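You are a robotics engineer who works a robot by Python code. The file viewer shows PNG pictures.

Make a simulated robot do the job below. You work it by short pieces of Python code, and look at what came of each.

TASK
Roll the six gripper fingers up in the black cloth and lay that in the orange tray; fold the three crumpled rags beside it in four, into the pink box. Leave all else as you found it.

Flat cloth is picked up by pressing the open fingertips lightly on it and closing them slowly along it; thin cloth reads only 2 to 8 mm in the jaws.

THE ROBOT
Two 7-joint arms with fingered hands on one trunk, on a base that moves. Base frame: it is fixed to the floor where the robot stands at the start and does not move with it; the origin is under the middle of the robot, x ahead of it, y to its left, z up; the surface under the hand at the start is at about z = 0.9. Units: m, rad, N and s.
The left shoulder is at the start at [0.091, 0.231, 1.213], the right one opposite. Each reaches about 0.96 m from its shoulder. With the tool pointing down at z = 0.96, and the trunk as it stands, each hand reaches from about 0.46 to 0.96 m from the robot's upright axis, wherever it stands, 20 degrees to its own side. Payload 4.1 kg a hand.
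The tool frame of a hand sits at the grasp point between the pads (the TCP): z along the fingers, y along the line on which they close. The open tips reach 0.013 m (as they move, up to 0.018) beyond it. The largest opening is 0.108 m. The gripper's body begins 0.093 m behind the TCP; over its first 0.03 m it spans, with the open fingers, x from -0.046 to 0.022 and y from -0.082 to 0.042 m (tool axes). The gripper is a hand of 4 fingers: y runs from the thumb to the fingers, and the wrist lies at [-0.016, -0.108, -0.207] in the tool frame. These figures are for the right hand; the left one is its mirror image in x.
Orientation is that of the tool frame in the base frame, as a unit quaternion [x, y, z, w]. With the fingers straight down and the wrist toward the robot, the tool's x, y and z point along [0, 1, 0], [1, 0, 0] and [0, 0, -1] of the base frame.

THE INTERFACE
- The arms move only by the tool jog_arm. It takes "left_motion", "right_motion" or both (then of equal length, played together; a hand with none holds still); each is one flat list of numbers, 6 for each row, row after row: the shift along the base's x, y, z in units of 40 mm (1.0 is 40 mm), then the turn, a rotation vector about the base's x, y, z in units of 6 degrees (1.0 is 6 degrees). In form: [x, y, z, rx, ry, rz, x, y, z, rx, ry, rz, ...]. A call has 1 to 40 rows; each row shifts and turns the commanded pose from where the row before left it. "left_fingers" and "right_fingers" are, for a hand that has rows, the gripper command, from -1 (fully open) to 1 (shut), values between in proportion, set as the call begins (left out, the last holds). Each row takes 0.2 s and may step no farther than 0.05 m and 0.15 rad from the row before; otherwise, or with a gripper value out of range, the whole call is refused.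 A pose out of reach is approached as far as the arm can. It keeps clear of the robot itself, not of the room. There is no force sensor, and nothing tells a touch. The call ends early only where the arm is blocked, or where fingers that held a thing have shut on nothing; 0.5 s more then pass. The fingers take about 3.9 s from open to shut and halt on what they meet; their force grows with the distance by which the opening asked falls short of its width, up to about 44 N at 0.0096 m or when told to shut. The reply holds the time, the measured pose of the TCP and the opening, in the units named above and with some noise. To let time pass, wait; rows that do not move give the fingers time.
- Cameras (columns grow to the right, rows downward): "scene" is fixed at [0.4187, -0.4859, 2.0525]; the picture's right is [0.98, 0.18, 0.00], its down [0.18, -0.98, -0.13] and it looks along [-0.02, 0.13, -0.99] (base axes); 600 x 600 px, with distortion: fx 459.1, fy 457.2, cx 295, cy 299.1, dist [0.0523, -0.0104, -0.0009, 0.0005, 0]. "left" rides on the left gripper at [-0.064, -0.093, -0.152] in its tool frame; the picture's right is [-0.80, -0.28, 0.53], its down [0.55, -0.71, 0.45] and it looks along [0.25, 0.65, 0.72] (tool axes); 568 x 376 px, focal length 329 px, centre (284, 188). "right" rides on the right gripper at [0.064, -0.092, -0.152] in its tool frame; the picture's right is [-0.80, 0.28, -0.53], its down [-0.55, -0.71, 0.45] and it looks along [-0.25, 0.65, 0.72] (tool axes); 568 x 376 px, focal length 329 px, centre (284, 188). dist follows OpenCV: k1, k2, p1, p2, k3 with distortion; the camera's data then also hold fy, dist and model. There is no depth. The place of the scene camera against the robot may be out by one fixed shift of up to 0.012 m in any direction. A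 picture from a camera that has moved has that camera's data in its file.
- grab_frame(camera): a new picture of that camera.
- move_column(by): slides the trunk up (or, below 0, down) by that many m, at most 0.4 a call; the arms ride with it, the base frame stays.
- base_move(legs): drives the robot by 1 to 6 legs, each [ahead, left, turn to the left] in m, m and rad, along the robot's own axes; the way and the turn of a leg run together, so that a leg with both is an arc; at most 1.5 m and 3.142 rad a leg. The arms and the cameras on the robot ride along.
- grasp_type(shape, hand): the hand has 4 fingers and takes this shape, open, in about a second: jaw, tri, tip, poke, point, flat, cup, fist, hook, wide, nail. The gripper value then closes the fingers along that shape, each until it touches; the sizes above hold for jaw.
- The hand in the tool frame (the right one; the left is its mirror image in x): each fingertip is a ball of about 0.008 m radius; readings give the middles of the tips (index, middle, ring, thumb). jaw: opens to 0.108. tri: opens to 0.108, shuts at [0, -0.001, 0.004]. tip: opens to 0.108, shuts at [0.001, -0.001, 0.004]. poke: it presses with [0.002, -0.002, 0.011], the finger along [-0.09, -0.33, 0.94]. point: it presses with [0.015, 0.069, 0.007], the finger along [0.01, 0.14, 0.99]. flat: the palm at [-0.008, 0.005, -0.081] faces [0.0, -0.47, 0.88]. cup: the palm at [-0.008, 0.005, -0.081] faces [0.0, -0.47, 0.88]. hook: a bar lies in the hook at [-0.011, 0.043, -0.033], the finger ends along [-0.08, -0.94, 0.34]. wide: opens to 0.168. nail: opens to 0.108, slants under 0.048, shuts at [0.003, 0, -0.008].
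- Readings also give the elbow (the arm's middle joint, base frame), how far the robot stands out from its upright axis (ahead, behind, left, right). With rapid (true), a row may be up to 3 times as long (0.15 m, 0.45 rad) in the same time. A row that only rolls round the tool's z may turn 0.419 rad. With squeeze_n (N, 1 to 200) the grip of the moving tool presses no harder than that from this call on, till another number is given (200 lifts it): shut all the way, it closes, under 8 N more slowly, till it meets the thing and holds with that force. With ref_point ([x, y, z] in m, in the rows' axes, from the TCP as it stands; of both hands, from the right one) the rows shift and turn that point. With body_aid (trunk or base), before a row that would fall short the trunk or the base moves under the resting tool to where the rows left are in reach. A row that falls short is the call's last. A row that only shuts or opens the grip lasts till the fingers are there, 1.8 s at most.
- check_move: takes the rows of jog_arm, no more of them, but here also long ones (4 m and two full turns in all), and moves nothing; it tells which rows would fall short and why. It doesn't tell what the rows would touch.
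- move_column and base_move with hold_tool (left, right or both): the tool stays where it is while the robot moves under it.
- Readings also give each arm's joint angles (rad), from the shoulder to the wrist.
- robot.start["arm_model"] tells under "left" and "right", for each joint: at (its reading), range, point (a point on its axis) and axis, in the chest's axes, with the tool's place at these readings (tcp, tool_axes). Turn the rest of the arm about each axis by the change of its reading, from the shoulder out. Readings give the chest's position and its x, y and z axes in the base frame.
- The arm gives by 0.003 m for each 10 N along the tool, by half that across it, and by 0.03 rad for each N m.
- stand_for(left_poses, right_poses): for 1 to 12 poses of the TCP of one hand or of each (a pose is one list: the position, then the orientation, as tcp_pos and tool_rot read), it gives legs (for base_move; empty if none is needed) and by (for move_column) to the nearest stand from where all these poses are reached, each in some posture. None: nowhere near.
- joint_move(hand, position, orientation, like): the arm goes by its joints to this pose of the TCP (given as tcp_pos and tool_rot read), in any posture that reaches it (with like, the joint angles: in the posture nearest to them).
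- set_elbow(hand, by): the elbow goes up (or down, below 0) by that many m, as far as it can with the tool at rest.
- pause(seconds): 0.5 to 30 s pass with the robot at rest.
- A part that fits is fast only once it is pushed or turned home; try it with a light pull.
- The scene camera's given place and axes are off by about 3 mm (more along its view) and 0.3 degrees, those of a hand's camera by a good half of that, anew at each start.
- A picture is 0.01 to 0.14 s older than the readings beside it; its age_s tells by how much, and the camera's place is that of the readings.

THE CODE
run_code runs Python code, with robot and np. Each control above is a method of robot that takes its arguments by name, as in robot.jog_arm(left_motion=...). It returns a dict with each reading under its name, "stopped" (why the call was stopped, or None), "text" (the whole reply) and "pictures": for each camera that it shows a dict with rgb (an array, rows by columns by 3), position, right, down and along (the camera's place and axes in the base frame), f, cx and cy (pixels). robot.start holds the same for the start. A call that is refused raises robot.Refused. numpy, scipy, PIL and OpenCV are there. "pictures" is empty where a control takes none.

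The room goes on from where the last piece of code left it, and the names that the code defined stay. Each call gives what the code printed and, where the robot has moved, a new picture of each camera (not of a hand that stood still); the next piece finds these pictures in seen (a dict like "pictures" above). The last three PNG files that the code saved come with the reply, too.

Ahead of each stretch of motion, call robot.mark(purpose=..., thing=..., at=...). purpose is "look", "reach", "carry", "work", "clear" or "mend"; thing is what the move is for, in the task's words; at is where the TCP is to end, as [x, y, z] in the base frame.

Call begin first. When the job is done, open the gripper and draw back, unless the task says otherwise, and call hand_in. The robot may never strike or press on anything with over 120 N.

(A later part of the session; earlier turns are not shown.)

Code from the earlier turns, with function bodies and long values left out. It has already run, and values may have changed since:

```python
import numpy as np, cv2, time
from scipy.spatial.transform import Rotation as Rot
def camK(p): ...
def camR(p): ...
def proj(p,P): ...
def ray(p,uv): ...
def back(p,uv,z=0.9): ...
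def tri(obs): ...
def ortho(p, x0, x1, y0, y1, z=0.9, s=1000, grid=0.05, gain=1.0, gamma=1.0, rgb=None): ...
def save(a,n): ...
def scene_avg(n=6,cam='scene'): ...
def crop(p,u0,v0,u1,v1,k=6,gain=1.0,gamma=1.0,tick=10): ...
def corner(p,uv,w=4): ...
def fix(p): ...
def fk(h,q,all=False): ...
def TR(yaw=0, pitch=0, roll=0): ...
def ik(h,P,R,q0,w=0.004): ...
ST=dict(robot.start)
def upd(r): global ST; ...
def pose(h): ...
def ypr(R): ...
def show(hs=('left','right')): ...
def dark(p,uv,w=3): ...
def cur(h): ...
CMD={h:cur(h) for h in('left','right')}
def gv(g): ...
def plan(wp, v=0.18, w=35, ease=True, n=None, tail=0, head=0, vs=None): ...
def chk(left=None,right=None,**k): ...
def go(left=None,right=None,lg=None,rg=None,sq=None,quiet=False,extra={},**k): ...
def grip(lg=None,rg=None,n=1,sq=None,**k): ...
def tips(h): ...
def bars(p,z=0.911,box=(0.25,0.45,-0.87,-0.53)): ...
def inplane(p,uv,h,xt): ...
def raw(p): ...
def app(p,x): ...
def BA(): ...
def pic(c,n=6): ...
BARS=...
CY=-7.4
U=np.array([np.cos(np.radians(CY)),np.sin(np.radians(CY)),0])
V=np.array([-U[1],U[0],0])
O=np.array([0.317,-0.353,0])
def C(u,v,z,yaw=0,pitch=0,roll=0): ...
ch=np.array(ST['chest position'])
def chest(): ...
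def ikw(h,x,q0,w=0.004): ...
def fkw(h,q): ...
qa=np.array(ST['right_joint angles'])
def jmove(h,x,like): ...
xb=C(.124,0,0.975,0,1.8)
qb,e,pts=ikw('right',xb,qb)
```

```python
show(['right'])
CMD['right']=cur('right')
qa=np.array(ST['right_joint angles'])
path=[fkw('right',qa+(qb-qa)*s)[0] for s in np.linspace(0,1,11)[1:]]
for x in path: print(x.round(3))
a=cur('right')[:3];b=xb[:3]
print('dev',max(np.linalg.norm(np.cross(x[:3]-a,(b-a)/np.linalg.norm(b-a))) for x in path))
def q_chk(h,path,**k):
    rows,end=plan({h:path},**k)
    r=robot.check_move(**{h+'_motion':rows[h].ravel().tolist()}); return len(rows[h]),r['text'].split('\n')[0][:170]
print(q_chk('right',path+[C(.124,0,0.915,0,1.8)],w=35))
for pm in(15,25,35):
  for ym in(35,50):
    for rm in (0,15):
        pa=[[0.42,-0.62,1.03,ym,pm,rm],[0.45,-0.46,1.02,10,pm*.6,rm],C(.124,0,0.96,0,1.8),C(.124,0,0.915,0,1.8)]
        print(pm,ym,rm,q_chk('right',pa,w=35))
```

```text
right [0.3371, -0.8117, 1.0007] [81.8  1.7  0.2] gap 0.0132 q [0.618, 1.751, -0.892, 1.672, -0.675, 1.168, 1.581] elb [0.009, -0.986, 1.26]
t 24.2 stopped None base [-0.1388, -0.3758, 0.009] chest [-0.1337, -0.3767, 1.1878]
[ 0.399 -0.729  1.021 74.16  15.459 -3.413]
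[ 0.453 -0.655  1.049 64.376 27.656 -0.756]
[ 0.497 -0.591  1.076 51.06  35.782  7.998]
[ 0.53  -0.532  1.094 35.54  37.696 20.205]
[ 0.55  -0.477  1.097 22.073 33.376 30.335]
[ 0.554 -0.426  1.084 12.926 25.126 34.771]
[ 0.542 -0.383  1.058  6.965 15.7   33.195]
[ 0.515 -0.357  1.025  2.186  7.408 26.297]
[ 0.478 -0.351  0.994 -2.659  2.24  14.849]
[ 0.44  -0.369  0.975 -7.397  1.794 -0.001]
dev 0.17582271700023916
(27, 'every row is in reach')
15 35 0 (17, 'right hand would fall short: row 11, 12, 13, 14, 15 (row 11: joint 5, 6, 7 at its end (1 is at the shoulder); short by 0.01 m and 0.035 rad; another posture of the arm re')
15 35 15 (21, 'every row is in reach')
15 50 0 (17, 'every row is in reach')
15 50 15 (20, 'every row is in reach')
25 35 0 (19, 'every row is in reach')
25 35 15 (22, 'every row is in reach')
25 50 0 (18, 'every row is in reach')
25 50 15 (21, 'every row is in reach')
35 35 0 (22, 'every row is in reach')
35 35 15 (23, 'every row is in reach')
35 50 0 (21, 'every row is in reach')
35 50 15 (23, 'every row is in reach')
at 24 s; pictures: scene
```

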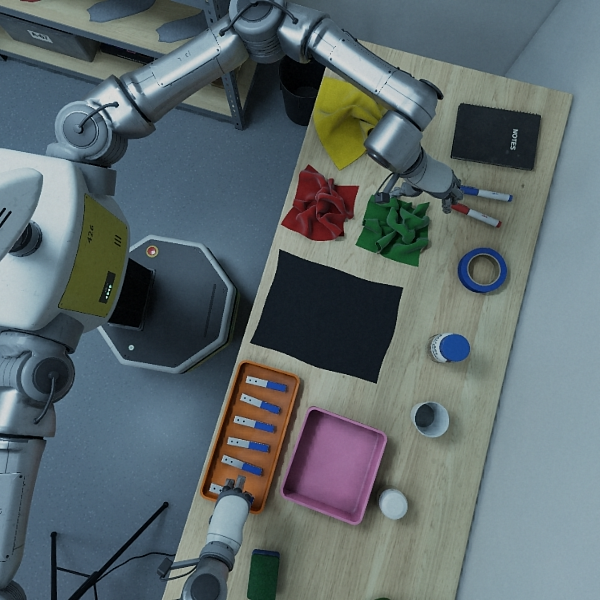

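```python
robot.mark(purpose='carry',thing='first gripper finger onto the black cloth',at=C(.125,0,0.915)[:3].tolist())
pa=[[0.42,-0.62,1.03,50,25,0],[0.45,-0.46,1.01,10,15,0],C(.125,0,0.945,0,1.8),C(.125,0,0.922,0,1.8)]
print(q_chk('right',pa,w=30,vs=[.16,.16,.12,.05]))
go(right=pa,w=30,vs=[.16,.16,.12,.05])
show(['right']); print(ST['right_fingertips'])
R6=pic('right')
save(crop(R6,140,130,400,376,k=4,tick=20),'a.png')
```

```text
(22, 'every row is in reach')
  right [0.4412, -0.369, 0.922, -7.2934, 1.7884, -0.0483] err [ 0.2  0.1  0.   0.1 -0.  -0. ] gap 0.0132 t 30.6
right [0.4412, -0.369, 0.922] [-7.3  1.8 -0. ] gap 0.0132 q [1.934, 0.552, -2.119, 2.162, 0.857, -1.145, 2.423] elb [0.314, -0.632, 1.35]
t 30.6 stopped None base [-0.1387, -0.3758, 0.009] chest [-0.1325, -0.3744, 1.1877]
[[0.0106, 0.0117, 0.0047], [-0.0085, 0.012, 0.0038], [-0.0272, -0.0033, -0.0712], [-0.0003, -0.0171, 0.0033]]
at 31 s; pictures: scene, right, a.png
```

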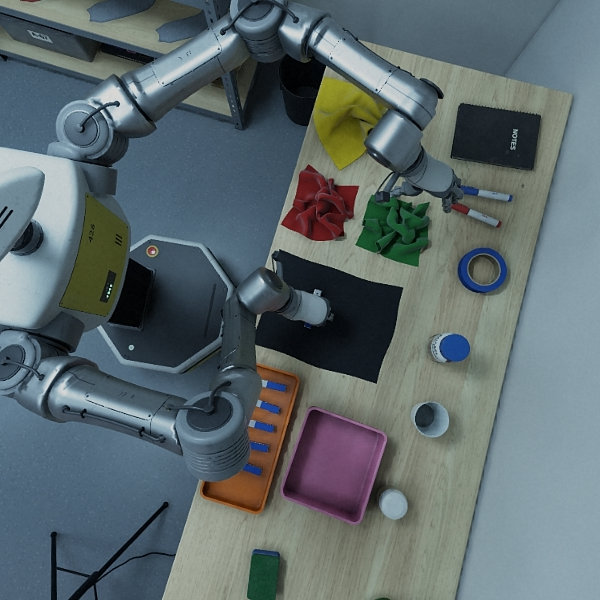

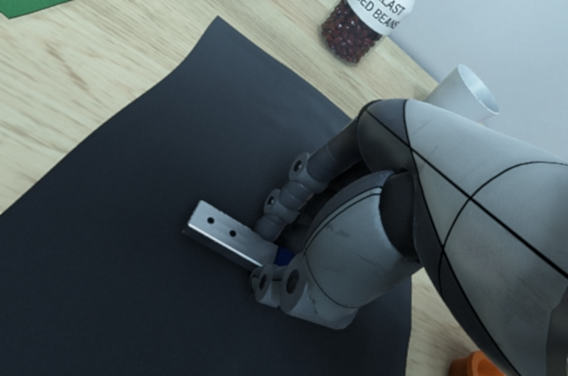

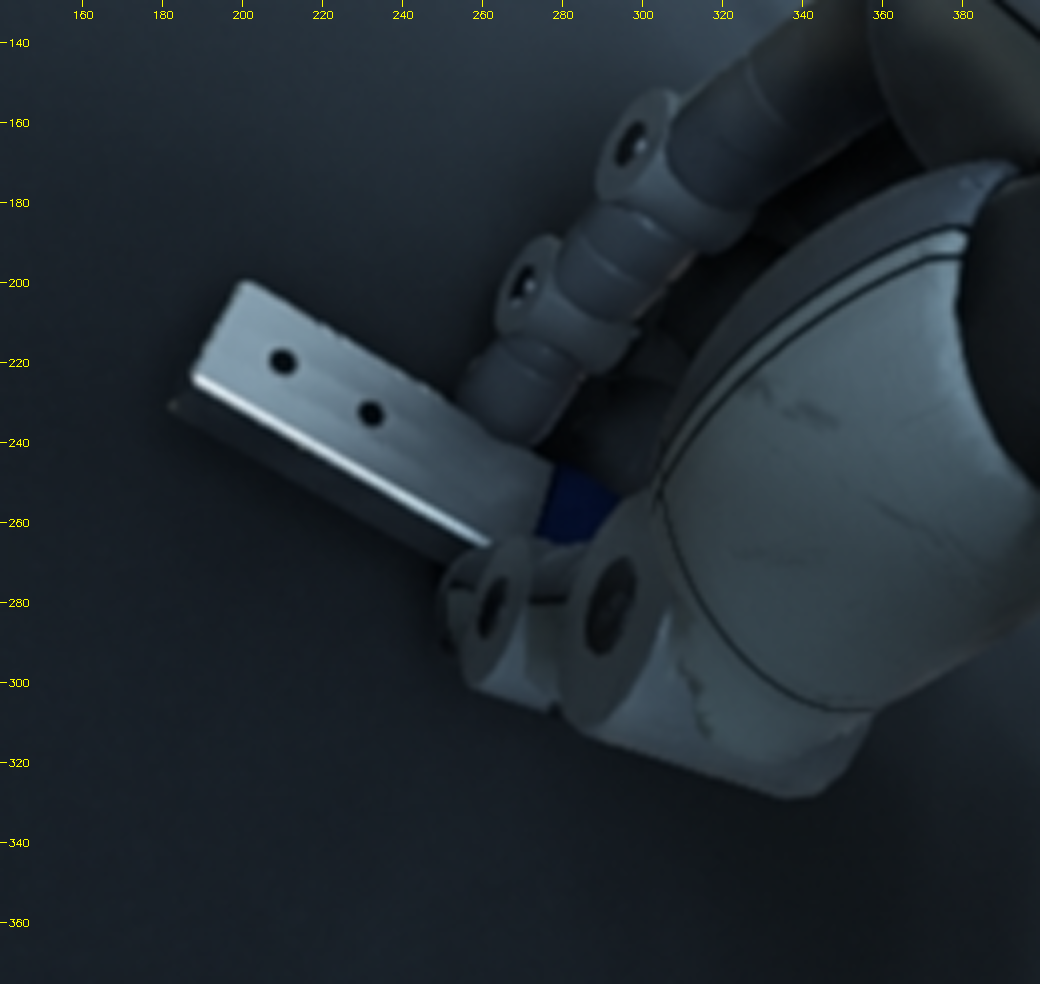

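```python
go(right=[C(.125,0,0.9153,0,1.8)],v=0.03)
robot.mark(purpose='clear',thing='first gripper finger',at=C(.125,0,0.95)[:3].tolist())
grip(rg=0.028)
def barpose(i,z): 
    b=BARS[i]; return [b[0]+0.001,b[1],z,90+b[2],1.8,0]
robot.mark(purpose='reach',thing='second gripper finger',at=barpose(1,0.9172)[:3])
pa=[C(.125,0,0.945,0,1.8),C(.11,-0.06,0.975,10,1.8),[0.35,-0.72,0.965,72,1.8,0],barpose(1,0.94)]
res=q_chk('right',pa,w=40,vs=[.08,.2,.2,.15]); print(res)
if 'every' in res[1]:
    go(right=pa,w=40,vs=[.08,.2,.2,.15]); show(['right'])
    S3=pic('scene');R7=pic('right')
    save(np.hstack([ortho(S3,0.25,0.5,-0.87,-0.25,z=0.912,s=1600,gain=1.4),ortho(R7,0.25,0.5,-0.87,-0.25,z=0.915,s=1600)]),'a.png')
    print(bars(S3,0.911,(0.3,0.55,-0.5,-0.25)))
```

```text
right [0.4421, -0.3694, 0.9153, -7.2908, 1.7987, -0.21] err [ 1.1 -0.3  0.   0.1 -0.  -0.2] gap 0.0135 t 31.5
  grip right [0.442, -0.3694, 0.9156, -7.2934, 1.7884, -0.0483] gap 0.027 t 32.9 
(16, 'every row is in reach')
  right [0.3418, -0.7689, 0.9403, 81.2831, 1.9599, -0.0805] err [ 0.3  0.1  0.3 -0.1  0.2 -0.1] gap 0.027 t 37.5
right [0.3418, -0.7689, 0.9403] [81.3  2.  -0.1] gap 0.027 q [1.752, 1.698, -2.054, 2.016, 2.48, -0.791, -1.332] elb [0.055, -0.96, 1.325]
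t 37.5 stopped None base [-0.1388, -0.3758, 0.009] chest [-0.1335, -0.3765, 1.1881]
[[ 0.4396 -0.366  84.1605  0.1021  0.0208]]
at 38 s; pictures: scene, right, a.png
```

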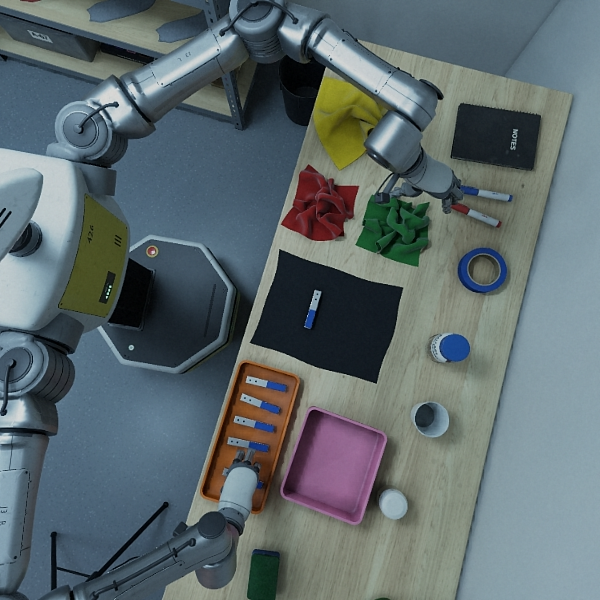

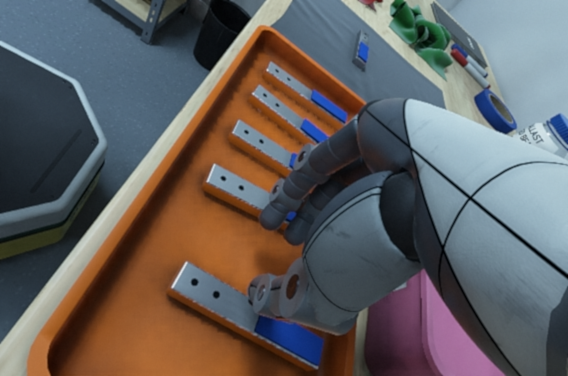

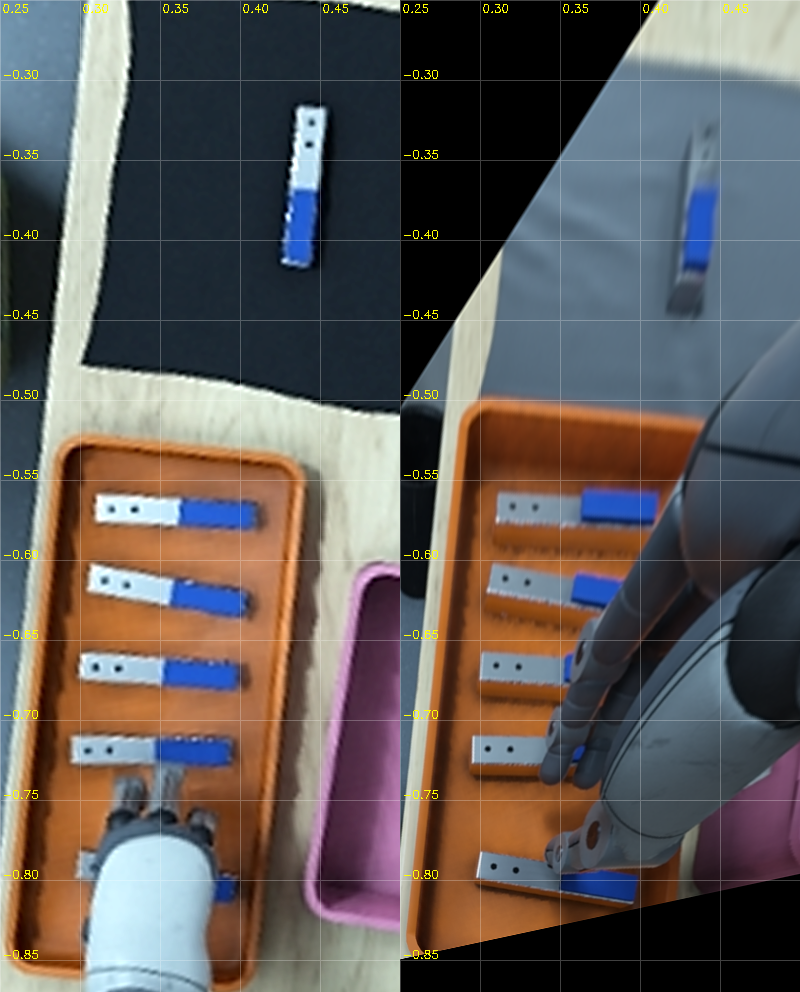

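```python
def bar_by_holes(p,P1,P2,z=0.915,w=4):
    a=back(p,[dark(p,proj(p,np.r_[P1,z])[0],w)],z)[0]; b=back(p,[dark(p,proj(p,np.r_[P2,z])[0],w)],z)[0]
    d=(b-a)/np.linalg.norm(b-a); return (a+b)/2+d*0.0335,np.degrees(np.arctan2(d[1],d[0])),np.linalg.norm(b-a)
print(bar_by_holes(R7,(0.308,-0.7915),(0.322,-0.7935)))
print(bar_by_holes(R7,(0.304,-0.718),(0.318,-0.718)))
print(bar_by_holes(R7,(0.310,-0.6665),(0.324,-0.667),w=3))
save(ortho(R7,0.26,0.44,-0.85,-0.7,z=0.915,s=4000,grid=0.01),'a.png')
```

```text
(array([ 0.3483, -0.798 ,  0.915 ]), np.float64(-9.39340380026559), np.float64(0.014044498596441395))
(array([ 0.3451, -0.7186,  0.915 ]), np.float64(-1.120942505572097), np.float64(0.014069113891022545))
(array([ 0.3503, -0.6683,  0.915 ]), np.float64(-3.7867996048628436), np.float64(0.013981286657542847))
at 38 s; pictures: a.png
```

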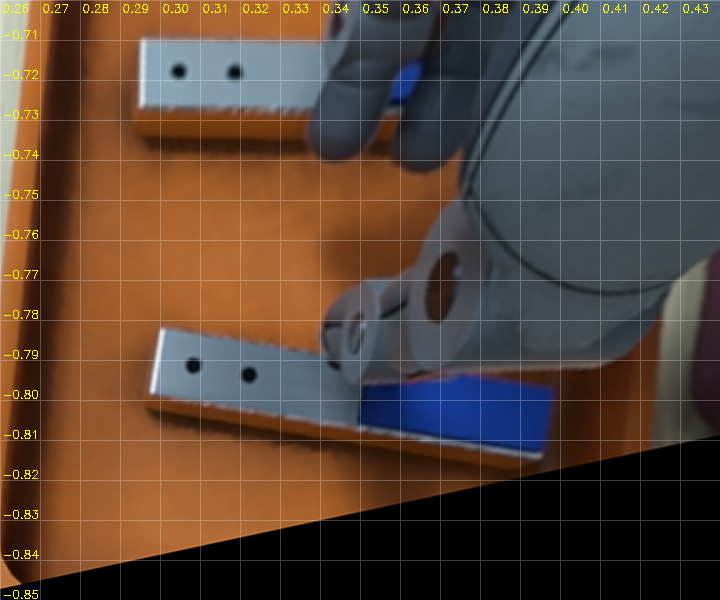

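```python
BARS[1]=(0.3475,-0.798,-9.2)
def pick_down(i):
    go(right=[barpose(i,0.934),barpose(i,0.9174)],vs=[.08,.04])
    grip(rg=0,sq=12)
robot.mark(purpose='reach',thing='second gripper finger',at=barpose(1,0.9174)[:3])
pick_down(1)
robot.mark(purpose='carry',thing='second gripper finger onto the black cloth',at=C(.104,0,0.92)[:3].tolist())
for pit in (1.8,12,20):
    pa=[barpose(1,0.95),[0.36,-0.70,1.0,60,-8,0],C(.10,-0.07,0.99,8,pit*.5),C(.104,0,0.95,0,pit),C(.104,0,0.925,0,pit)]
    print(pit,q_chk('right',pa,w=30,vs=[.06,.16,.16,.12,.05]))
print(ST['right_fingertips'])
```

```text
right [0.349, -0.7981, 0.9182, 80.824, 1.9504, 0.0416] err [ 0.5 -0.1  0.8  0.   0.2  0. ] gap 0.0273 t 38.9
  grip right [0.3491, -0.7983, 0.9181, 80.824, 1.9504, 0.0416] gap 0.0116 t 40.4 
1.8 (24, 'every row is in reach')
12 (24, 'every row is in reach')
20 (24, 'every row is in reach')
[[0.0103, 0.0128, 0.0054], [-0.0094, 0.0132, 0.0042], [-0.0274, -0.0075, -0.0649], [-0.0003, -0.0166, 0.0026]]
at 40 s; pictures: scene, right
```

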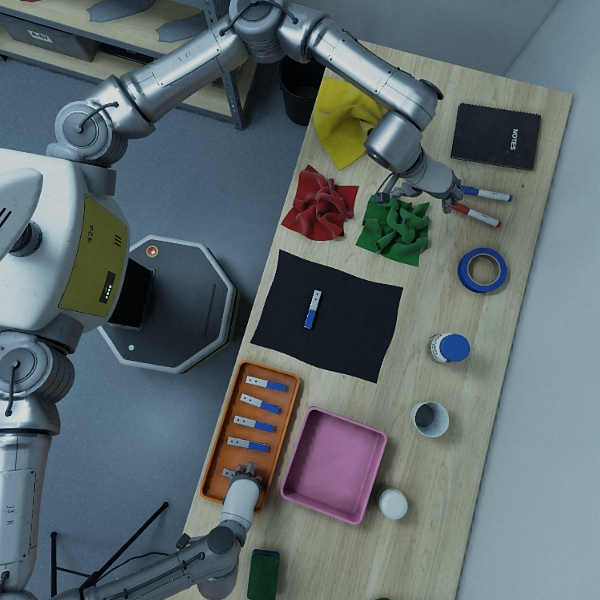

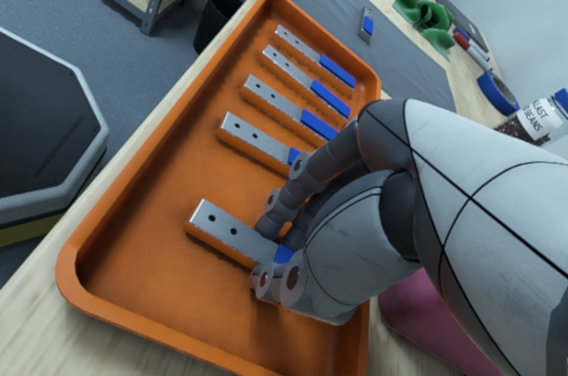

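```python
def carry(i,u,z,pit,zs=0.012):
    pa=[barpose(i,0.95),[0.365,(BARS[i][1]*0.65-0.37*0.35),1.0,58,-8,0],C(u-.003,-0.05,0.995,8,pit*.5),C(u,0,z+0.035,0,pit),C(u,0,z+zs,0,pit)]
    k=dict(w=28,vs=[.06,.16,.16,.1,.05])
    res=q_chk('right',pa,**k)
    if 'every' not in res[1]: raise Exception(res)
    go(right=pa,**k)
carry(1,0.1015,0.9215,20,0.008)
show(['right'])
R8=pic('right'); save(crop(R8,140,130,400,376,k=4,tick=20,gain=1.5),'a.png')
```

```text
right [0.4179, -0.366, 0.9295, -7.1773, 19.9352, -0.3857] err [ 0.2  0.1  0.   0.2 -0.1 -0.4] gap 0.0105 t 46.9
right [0.4179, -0.366, 0.9295] [-7.2 19.9 -0.4] gap 0.0105 q [1.689, 0.51, -1.977, 2.279, 0.548, -1.714, 2.48] elb [0.336, -0.641, 1.257]
t 46.9 stopped None base [-0.1388, -0.3758, 0.009] chest [-0.1327, -0.3744, 1.1868]
at 47 s; pictures: scene, right, a.png
```

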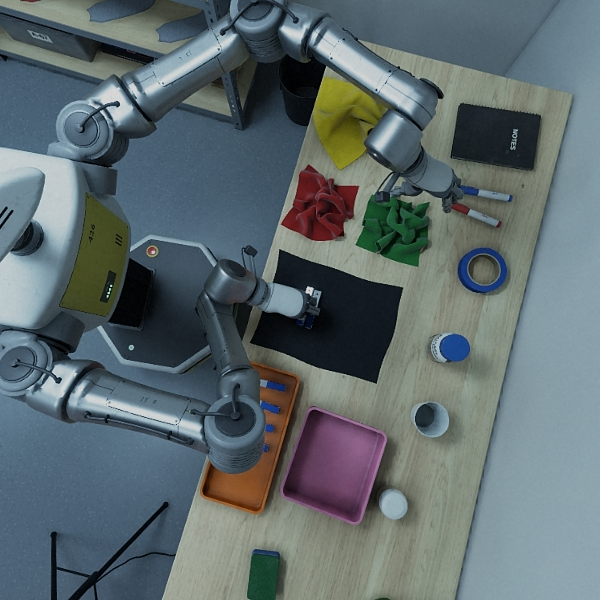

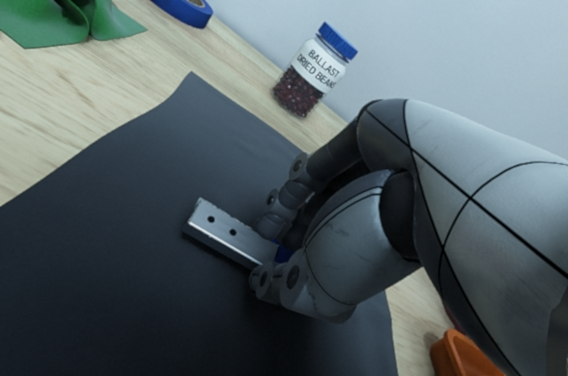

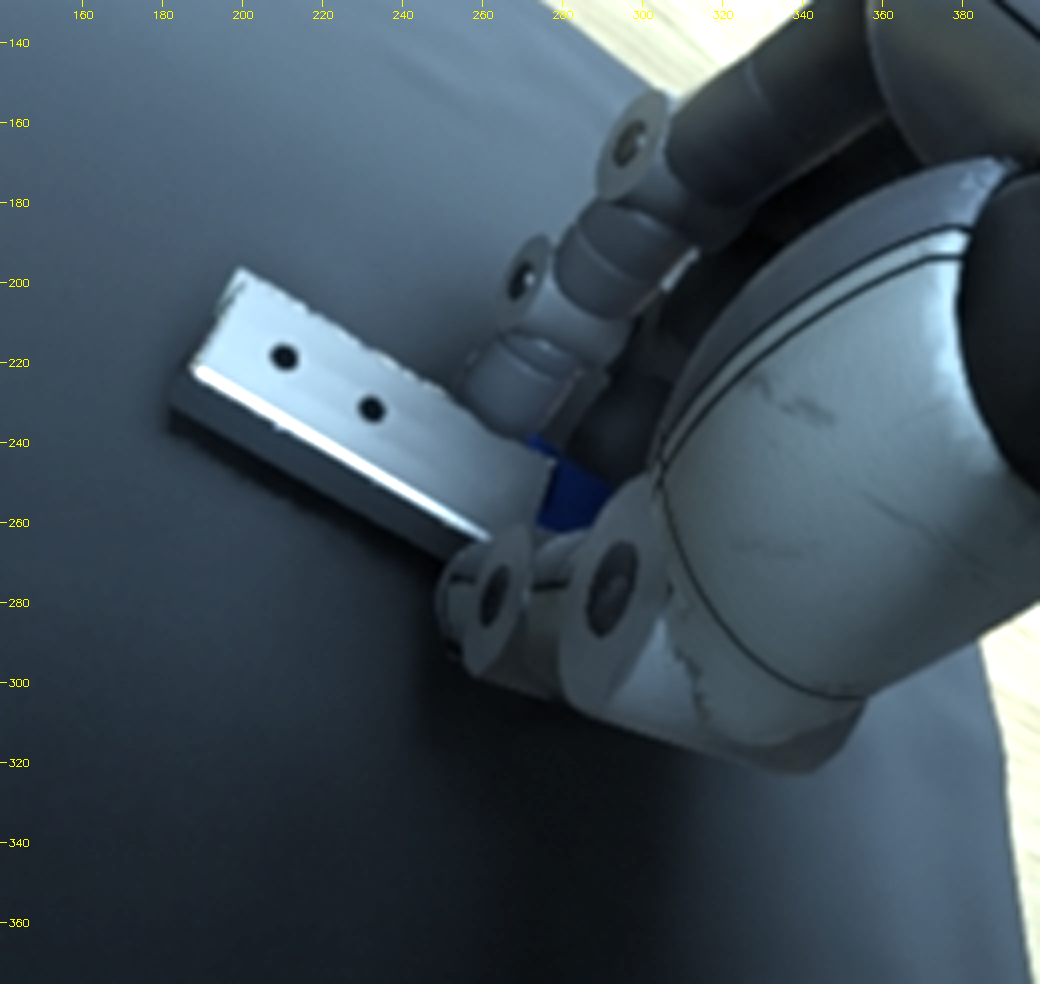

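```python
def release_next(u,z,pit,nxt,name):
    go(right=[C(u,0,z,0,pit)],v=0.03)
    robot.mark(purpose='clear',thing='gripper finger on the black cloth',at=C(u,0,z+0.04)[:3].tolist())
    grip(rg=0.028)
    RR=pic('right',3)
    if nxt is not None:
        robot.mark(purpose='reach',thing=name,at=barpose(nxt,0.9174)[:3])
        b=BARS[nxt]
        pa=[C(u,0,z+0.035,0,pit),C(u-.003,-0.05,0.995,8,pit*.4),[b[0]+0.008,b[1]*0.8-0.37*0.2,1.0,68,-6,0],barpose(nxt,0.97),barpose(nxt,0.942)]
        k=dict(w=28,vs=[.08,.16,.16,.12,.08])
        res=q_chk('right',pa,**k)
        if 'every' not in res[1]: raise Exception(res)
        go(right=pa,**k)
    return RR
R9=release_next(0.1005,0.9212,20,2,'third gripper finger')
S4=pic('scene');R10=pic('right')
save(crop(R9,140,130,400,376,k=4,tick=20,gain=1.5),'b.png')
save(np.hstack([ortho(S4,0.35,0.52,-0.45,-0.28,z=0.911,s=4000,gain=1.4,grid=0.02),ortho(R10,0.27,0.44,-0.75,-0.58,z=0.915,s=4000,grid=0.02)]),'a.png')
print(bar_by_holes(R10,(0.304,-0.718),(0.318,-0.718)))
```

```text
right [0.4173, -0.3655, 0.9217, -7.3467, 19.934, -0.3559] err [ 0.6  0.4  0.5  0.1 -0.1 -0.4] gap 0.0105 t 47.8
  grip right [0.4172, -0.3657, 0.9217, -7.3467, 19.934, -0.3559] gap 0.0262 t 49.2 
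  right [0.3478, -0.7186, 0.9419, 88.9721, 1.8352, -0.2127] err [ 1.1  0.2 -0.1 -0.   0.  -0.2] gap 0.0267 t 55.1
(array([ 0.3448, -0.7191,  0.915 ]), np.float64(-0.8537732005637881), np.float64(0.014036209430708739))
at 55 s; pictures: scene, right, b.png, a.png
```

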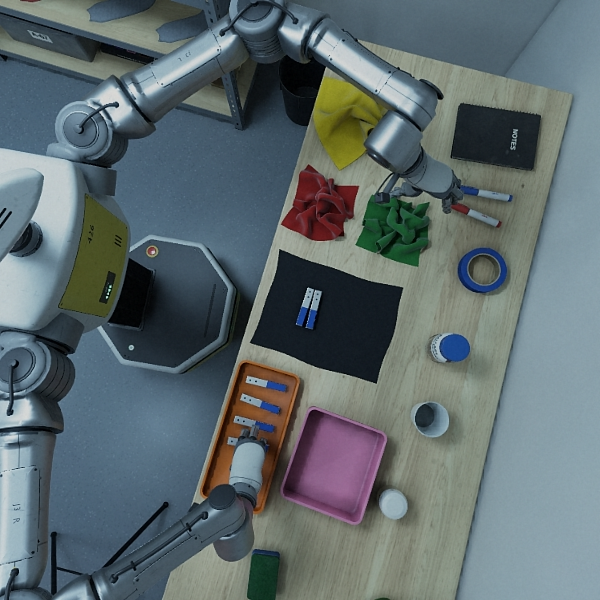

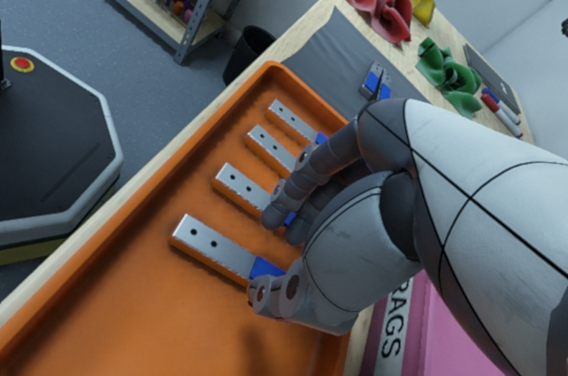

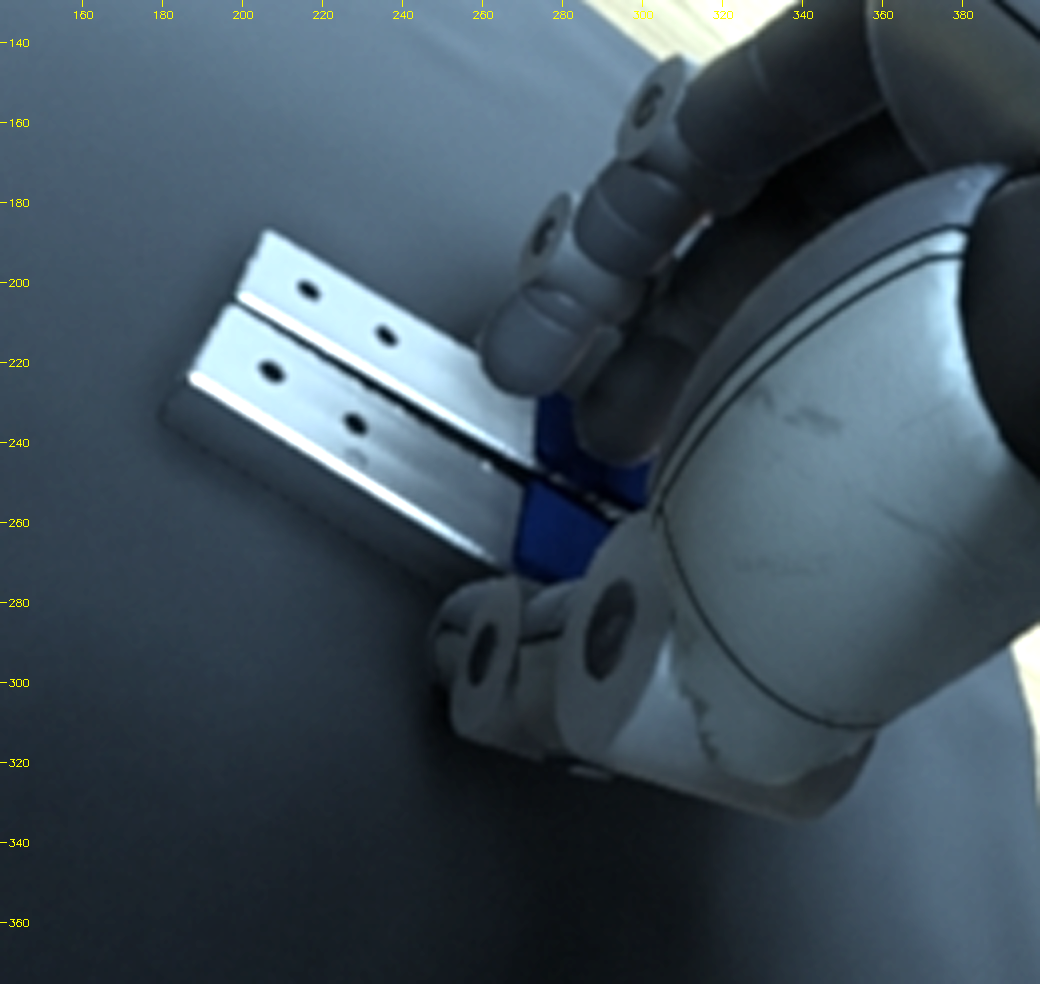

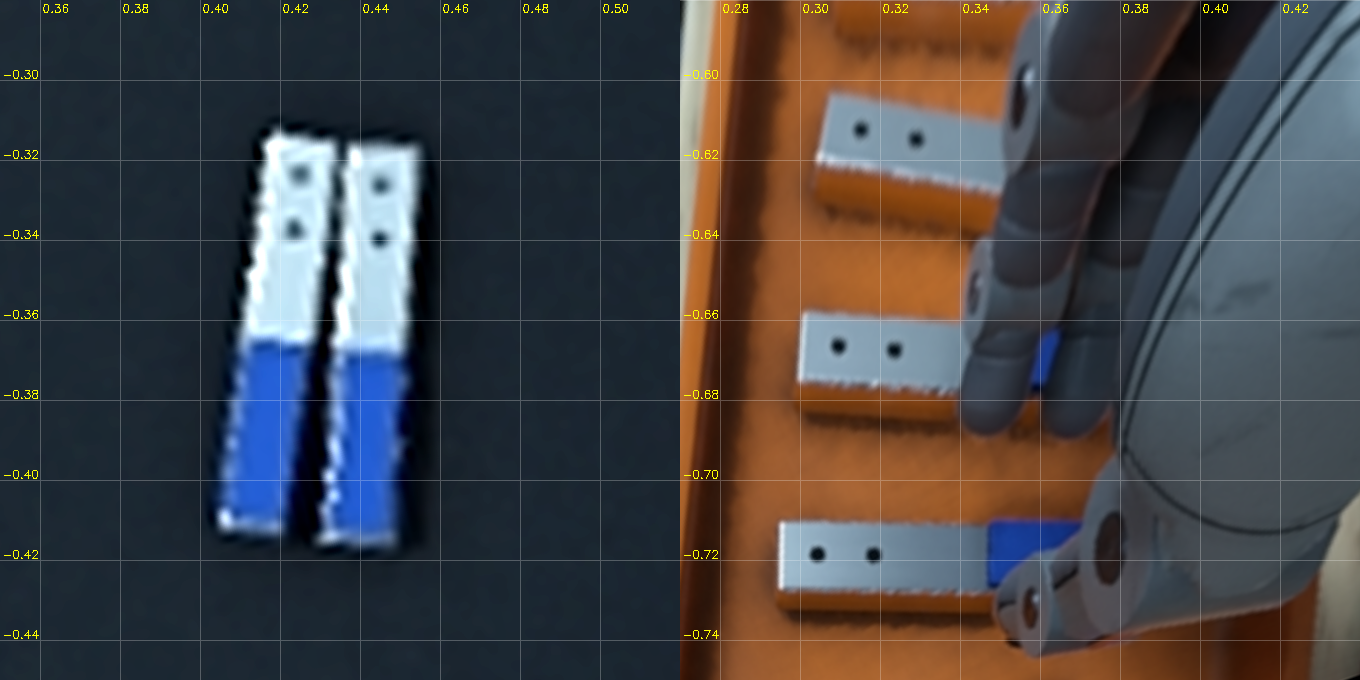

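```python
def holes_px(p,uv1,uv2,z,w=4):
    a=back(p,[dark(p,uv1,w)],z)[0]; b=back(p,[dark(p,uv2,w)],z)[0]
    d=(b-a)/np.linalg.norm(b-a); c=(a+b)/2+d*0.0335
    return np.array([(c-O)@U,(c-O)@V]),(np.degrees(np.arctan2(d[1],d[0]))+90-CY),np.linalg.norm(b-a)
for z in(0.909,0.911,0.913):
    print(z,holes_px(R9,(216,202),(236,213),z),holes_px(R9,(207,222),(228,235),z))
robot.mark(purpose='reach',thing='third gripper finger',at=barpose(2,0.9174)[:3])
pick_down(2)
```

```text
0.909 (array([0.1295, 0.0018]), np.float64(3.5035427506931516), np.float64(0.014365823539291453)) (array([0.1059, 0.0015]), np.float64(-0.20129015889894752), np.float64(0.014344429936445378))
0.911 (array([0.1268, 0.0023]), np.float64(3.5035427506935495), np.float64(0.014134224669866172)) (array([0.1036, 0.002 ]), np.float64(-0.20129015889889068), np.float64(0.014113175964353557))
0.913 (array([0.1241, 0.0027]), np.float64(3.5035427506932795), np.float64(0.01390262580044096)) (array([0.1012, 0.0025]), np.float64(-0.201290158899047), np.float64(0.013881921992261799))
  right [0.3476, -0.7185, 0.9183, 88.8573, 1.7209, -0.212] err [ 0.9  0.3  0.9 -0.1 -0.1 -0.2] gap 0.027 t 56.3
  grip right [0.3478, -0.7187, 0.9181, 88.9719, 1.7207, -0.2137] gap 0.0111 t 57.8
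at 58 s; pictures: scene, right
```

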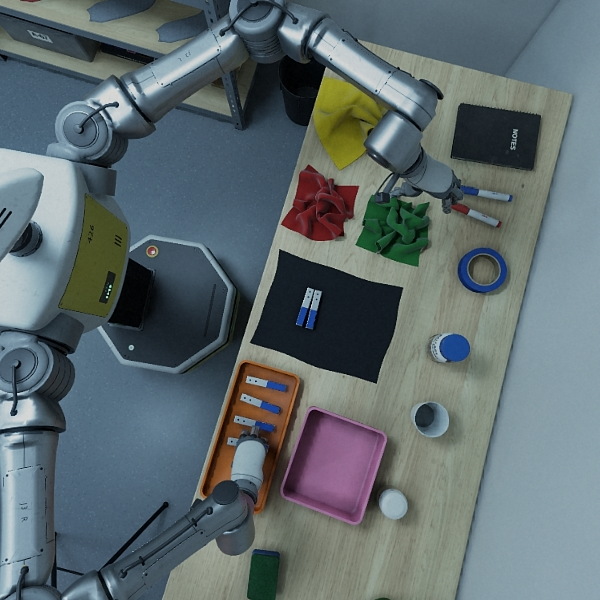

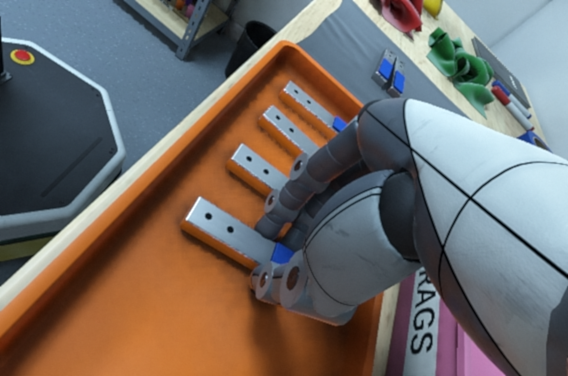

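```python
robot.mark(purpose='carry',thing='third gripper finger onto the black cloth',at=C(.126,0,0.927)[:3].tolist())
carry(2,0.1255,0.9272,1.8,0.0)
R11=pic('right',3)
def release_next(u,z,pit,nxt,name):
    robot.mark(purpose='clear',thing='gripper finger on the black cloth',at=C(u,0,z+0.04)[:3].tolist())
    grip(rg=0.028)
    RR=pic('right',3)
    if nxt is not None:
        robot.mark(purpose='reach',thing=name,at=barpose(nxt,0.9174)[:3])
        b=BARS[nxt]
        pa=[C(u,0,z+0.035,0,pit),C(u-.003,-0.05,1.0,8,pit*.4),[b[0]+0.008,b[1]*0.8-0.37*0.2,1.0,68,-6,0],barpose(nxt,0.97),barpose(nxt,0.942)]
        k=dict(w=28,vs=[.08,.16,.16,.12,.08])
        res=q_chk('right',pa,**k)
        if 'every' not in res[1]: raise Exception(res)
        go(right=pa,**k)
    return RR
R12=release_next(0.1255,0.9272,1.8,3,'fourth gripper finger')
S4=pic('scene');R10=pic('right')
save(np.hstack([crop(R,160,160,330,320,k=4,tick=20,gain=1.5) for R in(R11,R12)]),'b.png')
save(np.hstack([ortho(S4,0.35,0.52,-0.45,-0.28,z=0.92,s=4000,gain=1.4,grid=0.02),ortho(R10,0.27,0.44,-0.72,-0.55,z=0.915,s=4000,grid=0.02)]),'a.png')
print(bar_by_holes(R10,(0.310,-0.6665),(0.324,-0.667)))
```

```text
right [0.4425, -0.3672, 0.9279, -7.2134, 2.0476, -0.277] err [ 1.   2.   0.7  0.2  0.2 -0.3] gap 0.0119 t 63.7
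  grip right [0.4429, -0.3676, 0.9281, -7.2894, 1.8846, -0.2857] gap 0.0305 t 65.2 
  right [0.353, -0.6692, 0.9418, 86.792, 1.9547, -0.1747] err [ 1.2 -0.2 -0.2  0.1  0.2 -0.2] gap 0.0292 t 70.3
(array([ 0.3497, -0.6687,  0.915 ]), np.float64(-3.9143696170841036), np.float64(0.014077728348626133))
at 70 s; pictures: scene, right, b.png, a.png
```

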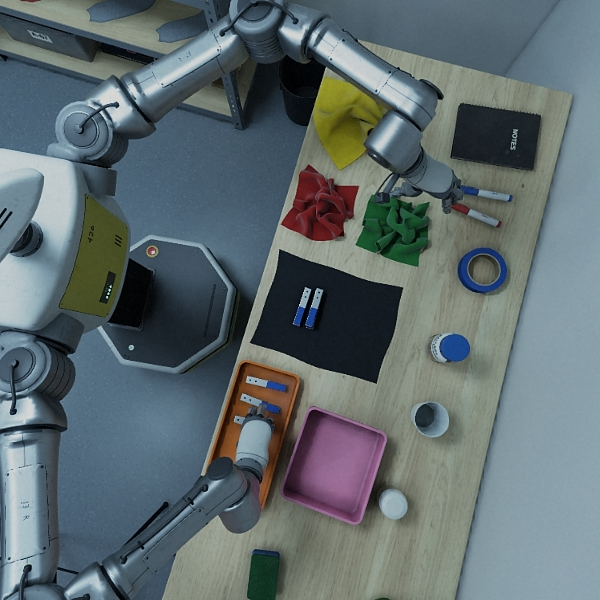

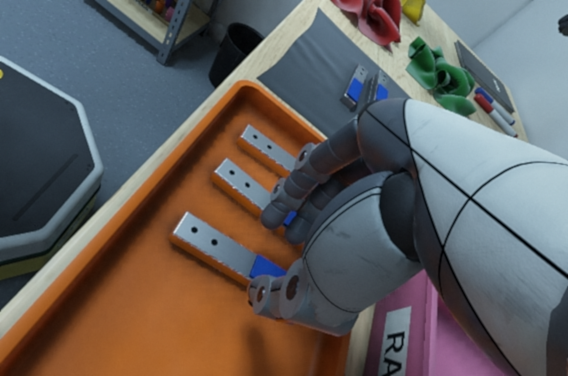

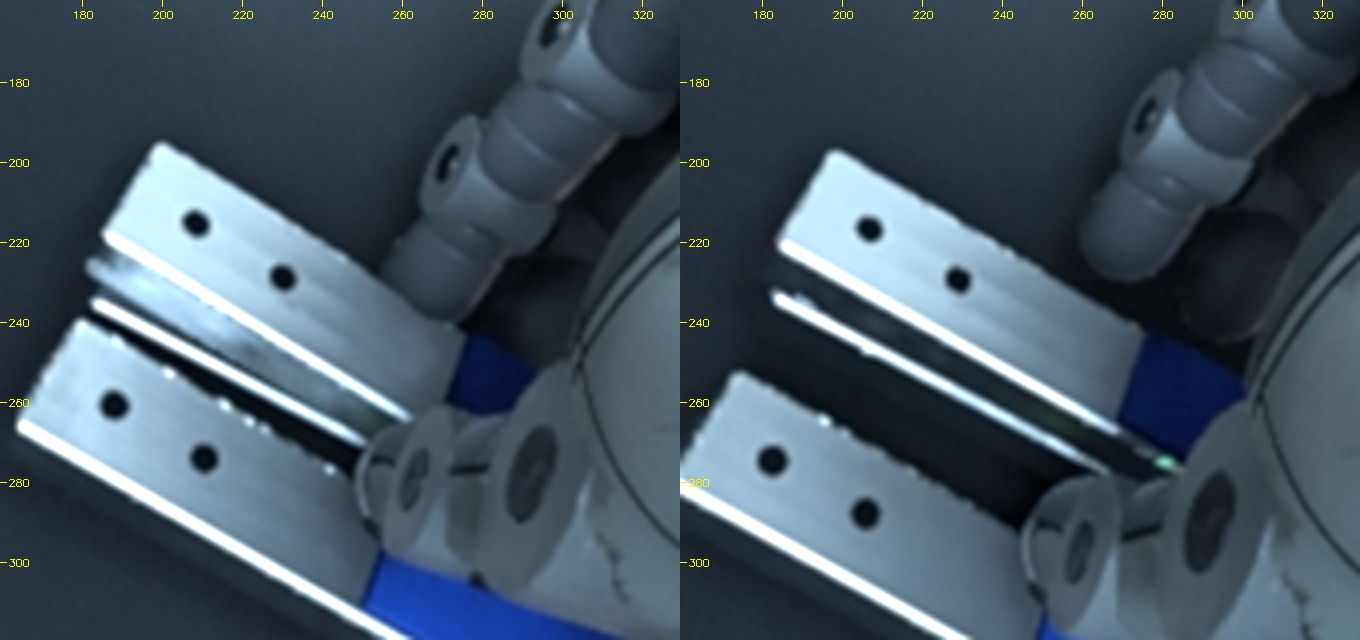

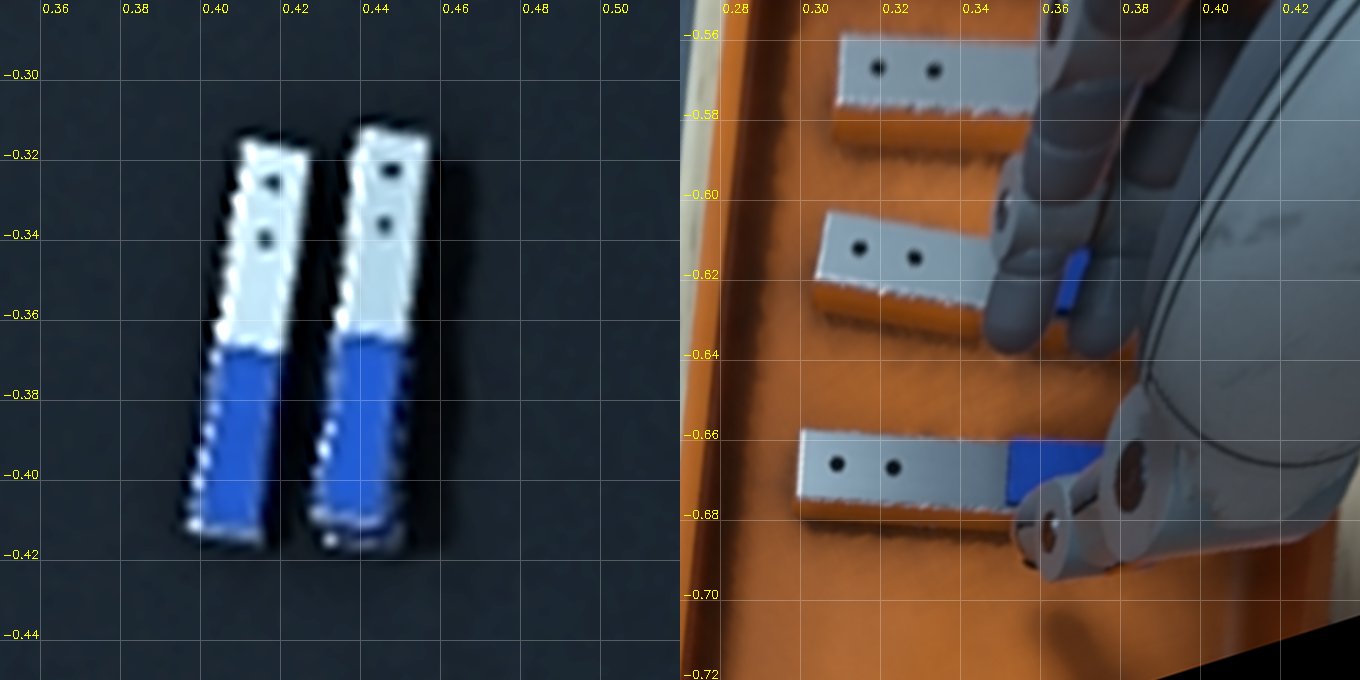

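```python
print(holes_px(R12,(207,217),(229,229),0.923),holes_px(R12,(182,274),(206,288),0.9125))
def barpose(i,z): 
    b=BARS[i]; return [b[0]-0.001,b[1],z,90+b[2],1.8,0]
robot.mark(purpose='reach',thing='fourth gripper finger',at=barpose(3,0.9174)[:3])
pick_down(3)
robot.mark(purpose='carry',thing='fourth gripper finger onto the black cloth',at=C(.097,0,0.936)[:3].tolist())
carry(3,0.0965,0.9358,22,0.0)
R11=pic('right',3)
save(crop(R11,140,140,330,330,k=4,tick=20,gain=1.5),'b.png')
```

```text
(array([0.127 , 0.0057]), np.float64(2.439240822031829), np.float64(0.014198255494344397)) (array([0.0952, 0.0006]), np.float64(-0.19281534084021779), np.float64(0.013867113358077849))
  right [0.3507, -0.6688, 0.9183, 86.792, 1.9547, -0.1747] err [ 0.9  0.2  0.9  0.1  0.2 -0.2] gap 0.0294 t 71.6
  grip right [0.3509, -0.6686, 0.918, 86.792, 1.9547, -0.1747] gap 0.014 t 73.3 
  right [0.4136, -0.3659, 0.9356, -7.0295, 21.9883, -0.3688] err [ 0.9 -0.5 -0.2  0.4 -0.  -0.4] gap 0.0138 t 79.9
at 80 s; pictures: scene, right, b.png
```

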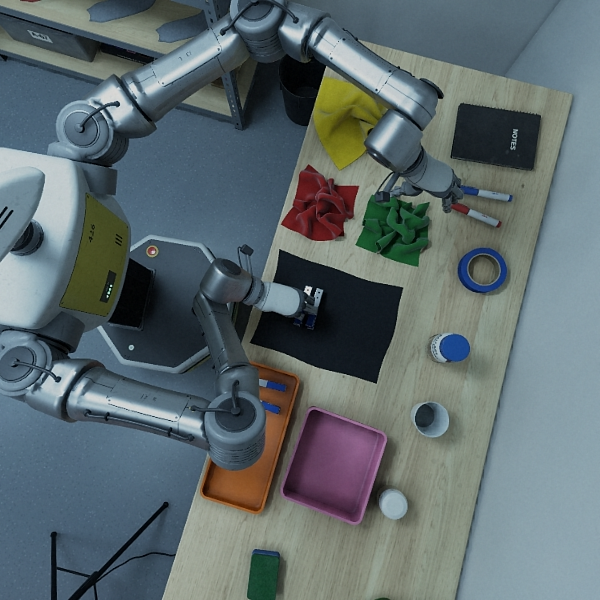

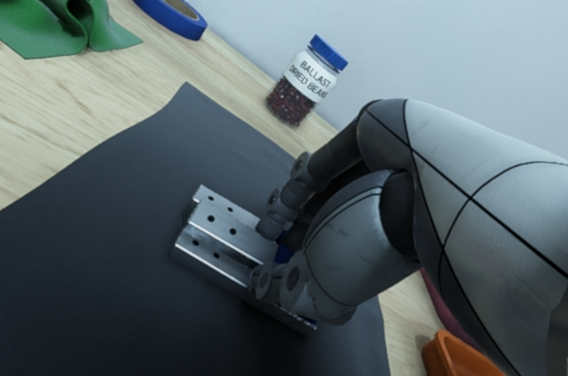

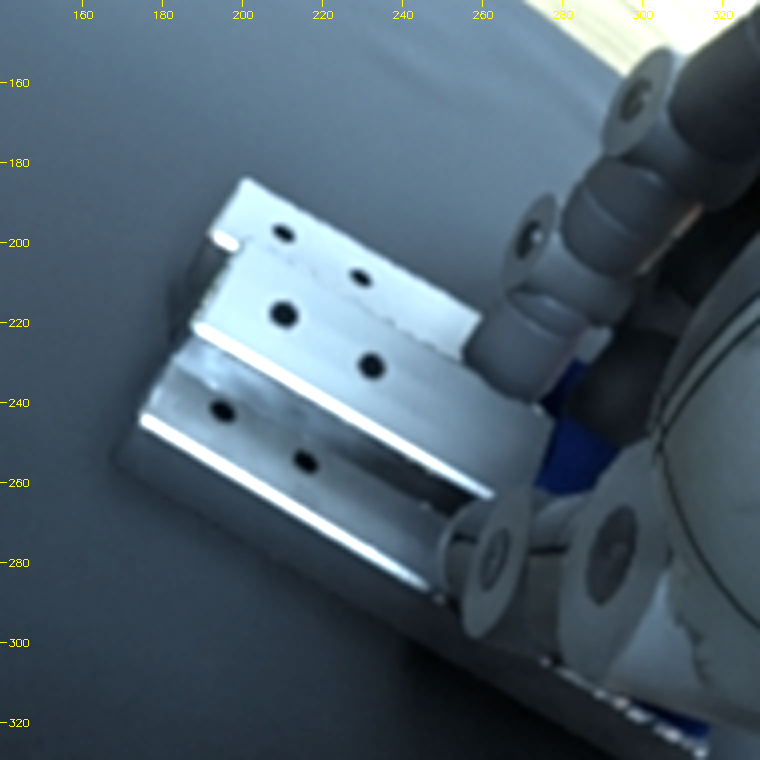

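```python
R12=release_next(0.0965,0.9358,22,4,'fifth gripper finger')
S4=pic('scene');R10=pic('right')
save(crop(R12,140,140,330,330,k=4,tick=20,gain=1.5),'b.png')
save(np.hstack([ortho(S4,0.35,0.52,-0.45,-0.28,z=0.923,s=4000,gain=1.4,grid=0.02),ortho(R10,0.27,0.44,-0.69,-0.52,z=0.915,s=4000,grid=0.02)]),'a.png')
print(bar_by_holes(R10,(0.315,-0.612),(0.329,-0.615)))
```

```text
grip right [0.4135, -0.3657, 0.9357, -7.0295, 21.9883, -0.3688] gap 0.0278 t 81.5 
  right [0.3556, -0.619, 0.9419, 80.3632, 1.752, -0.3125] err [ 0.9  0.  -0.1 -0.  -0.  -0.3] gap 0.0278 t 87.1
(array([ 0.3547, -0.6196,  0.915 ]), np.float64(-9.924276461872608), np.float64(0.01399702141899742))
at 87 s; pictures: scene, right, b.png, a.png
```

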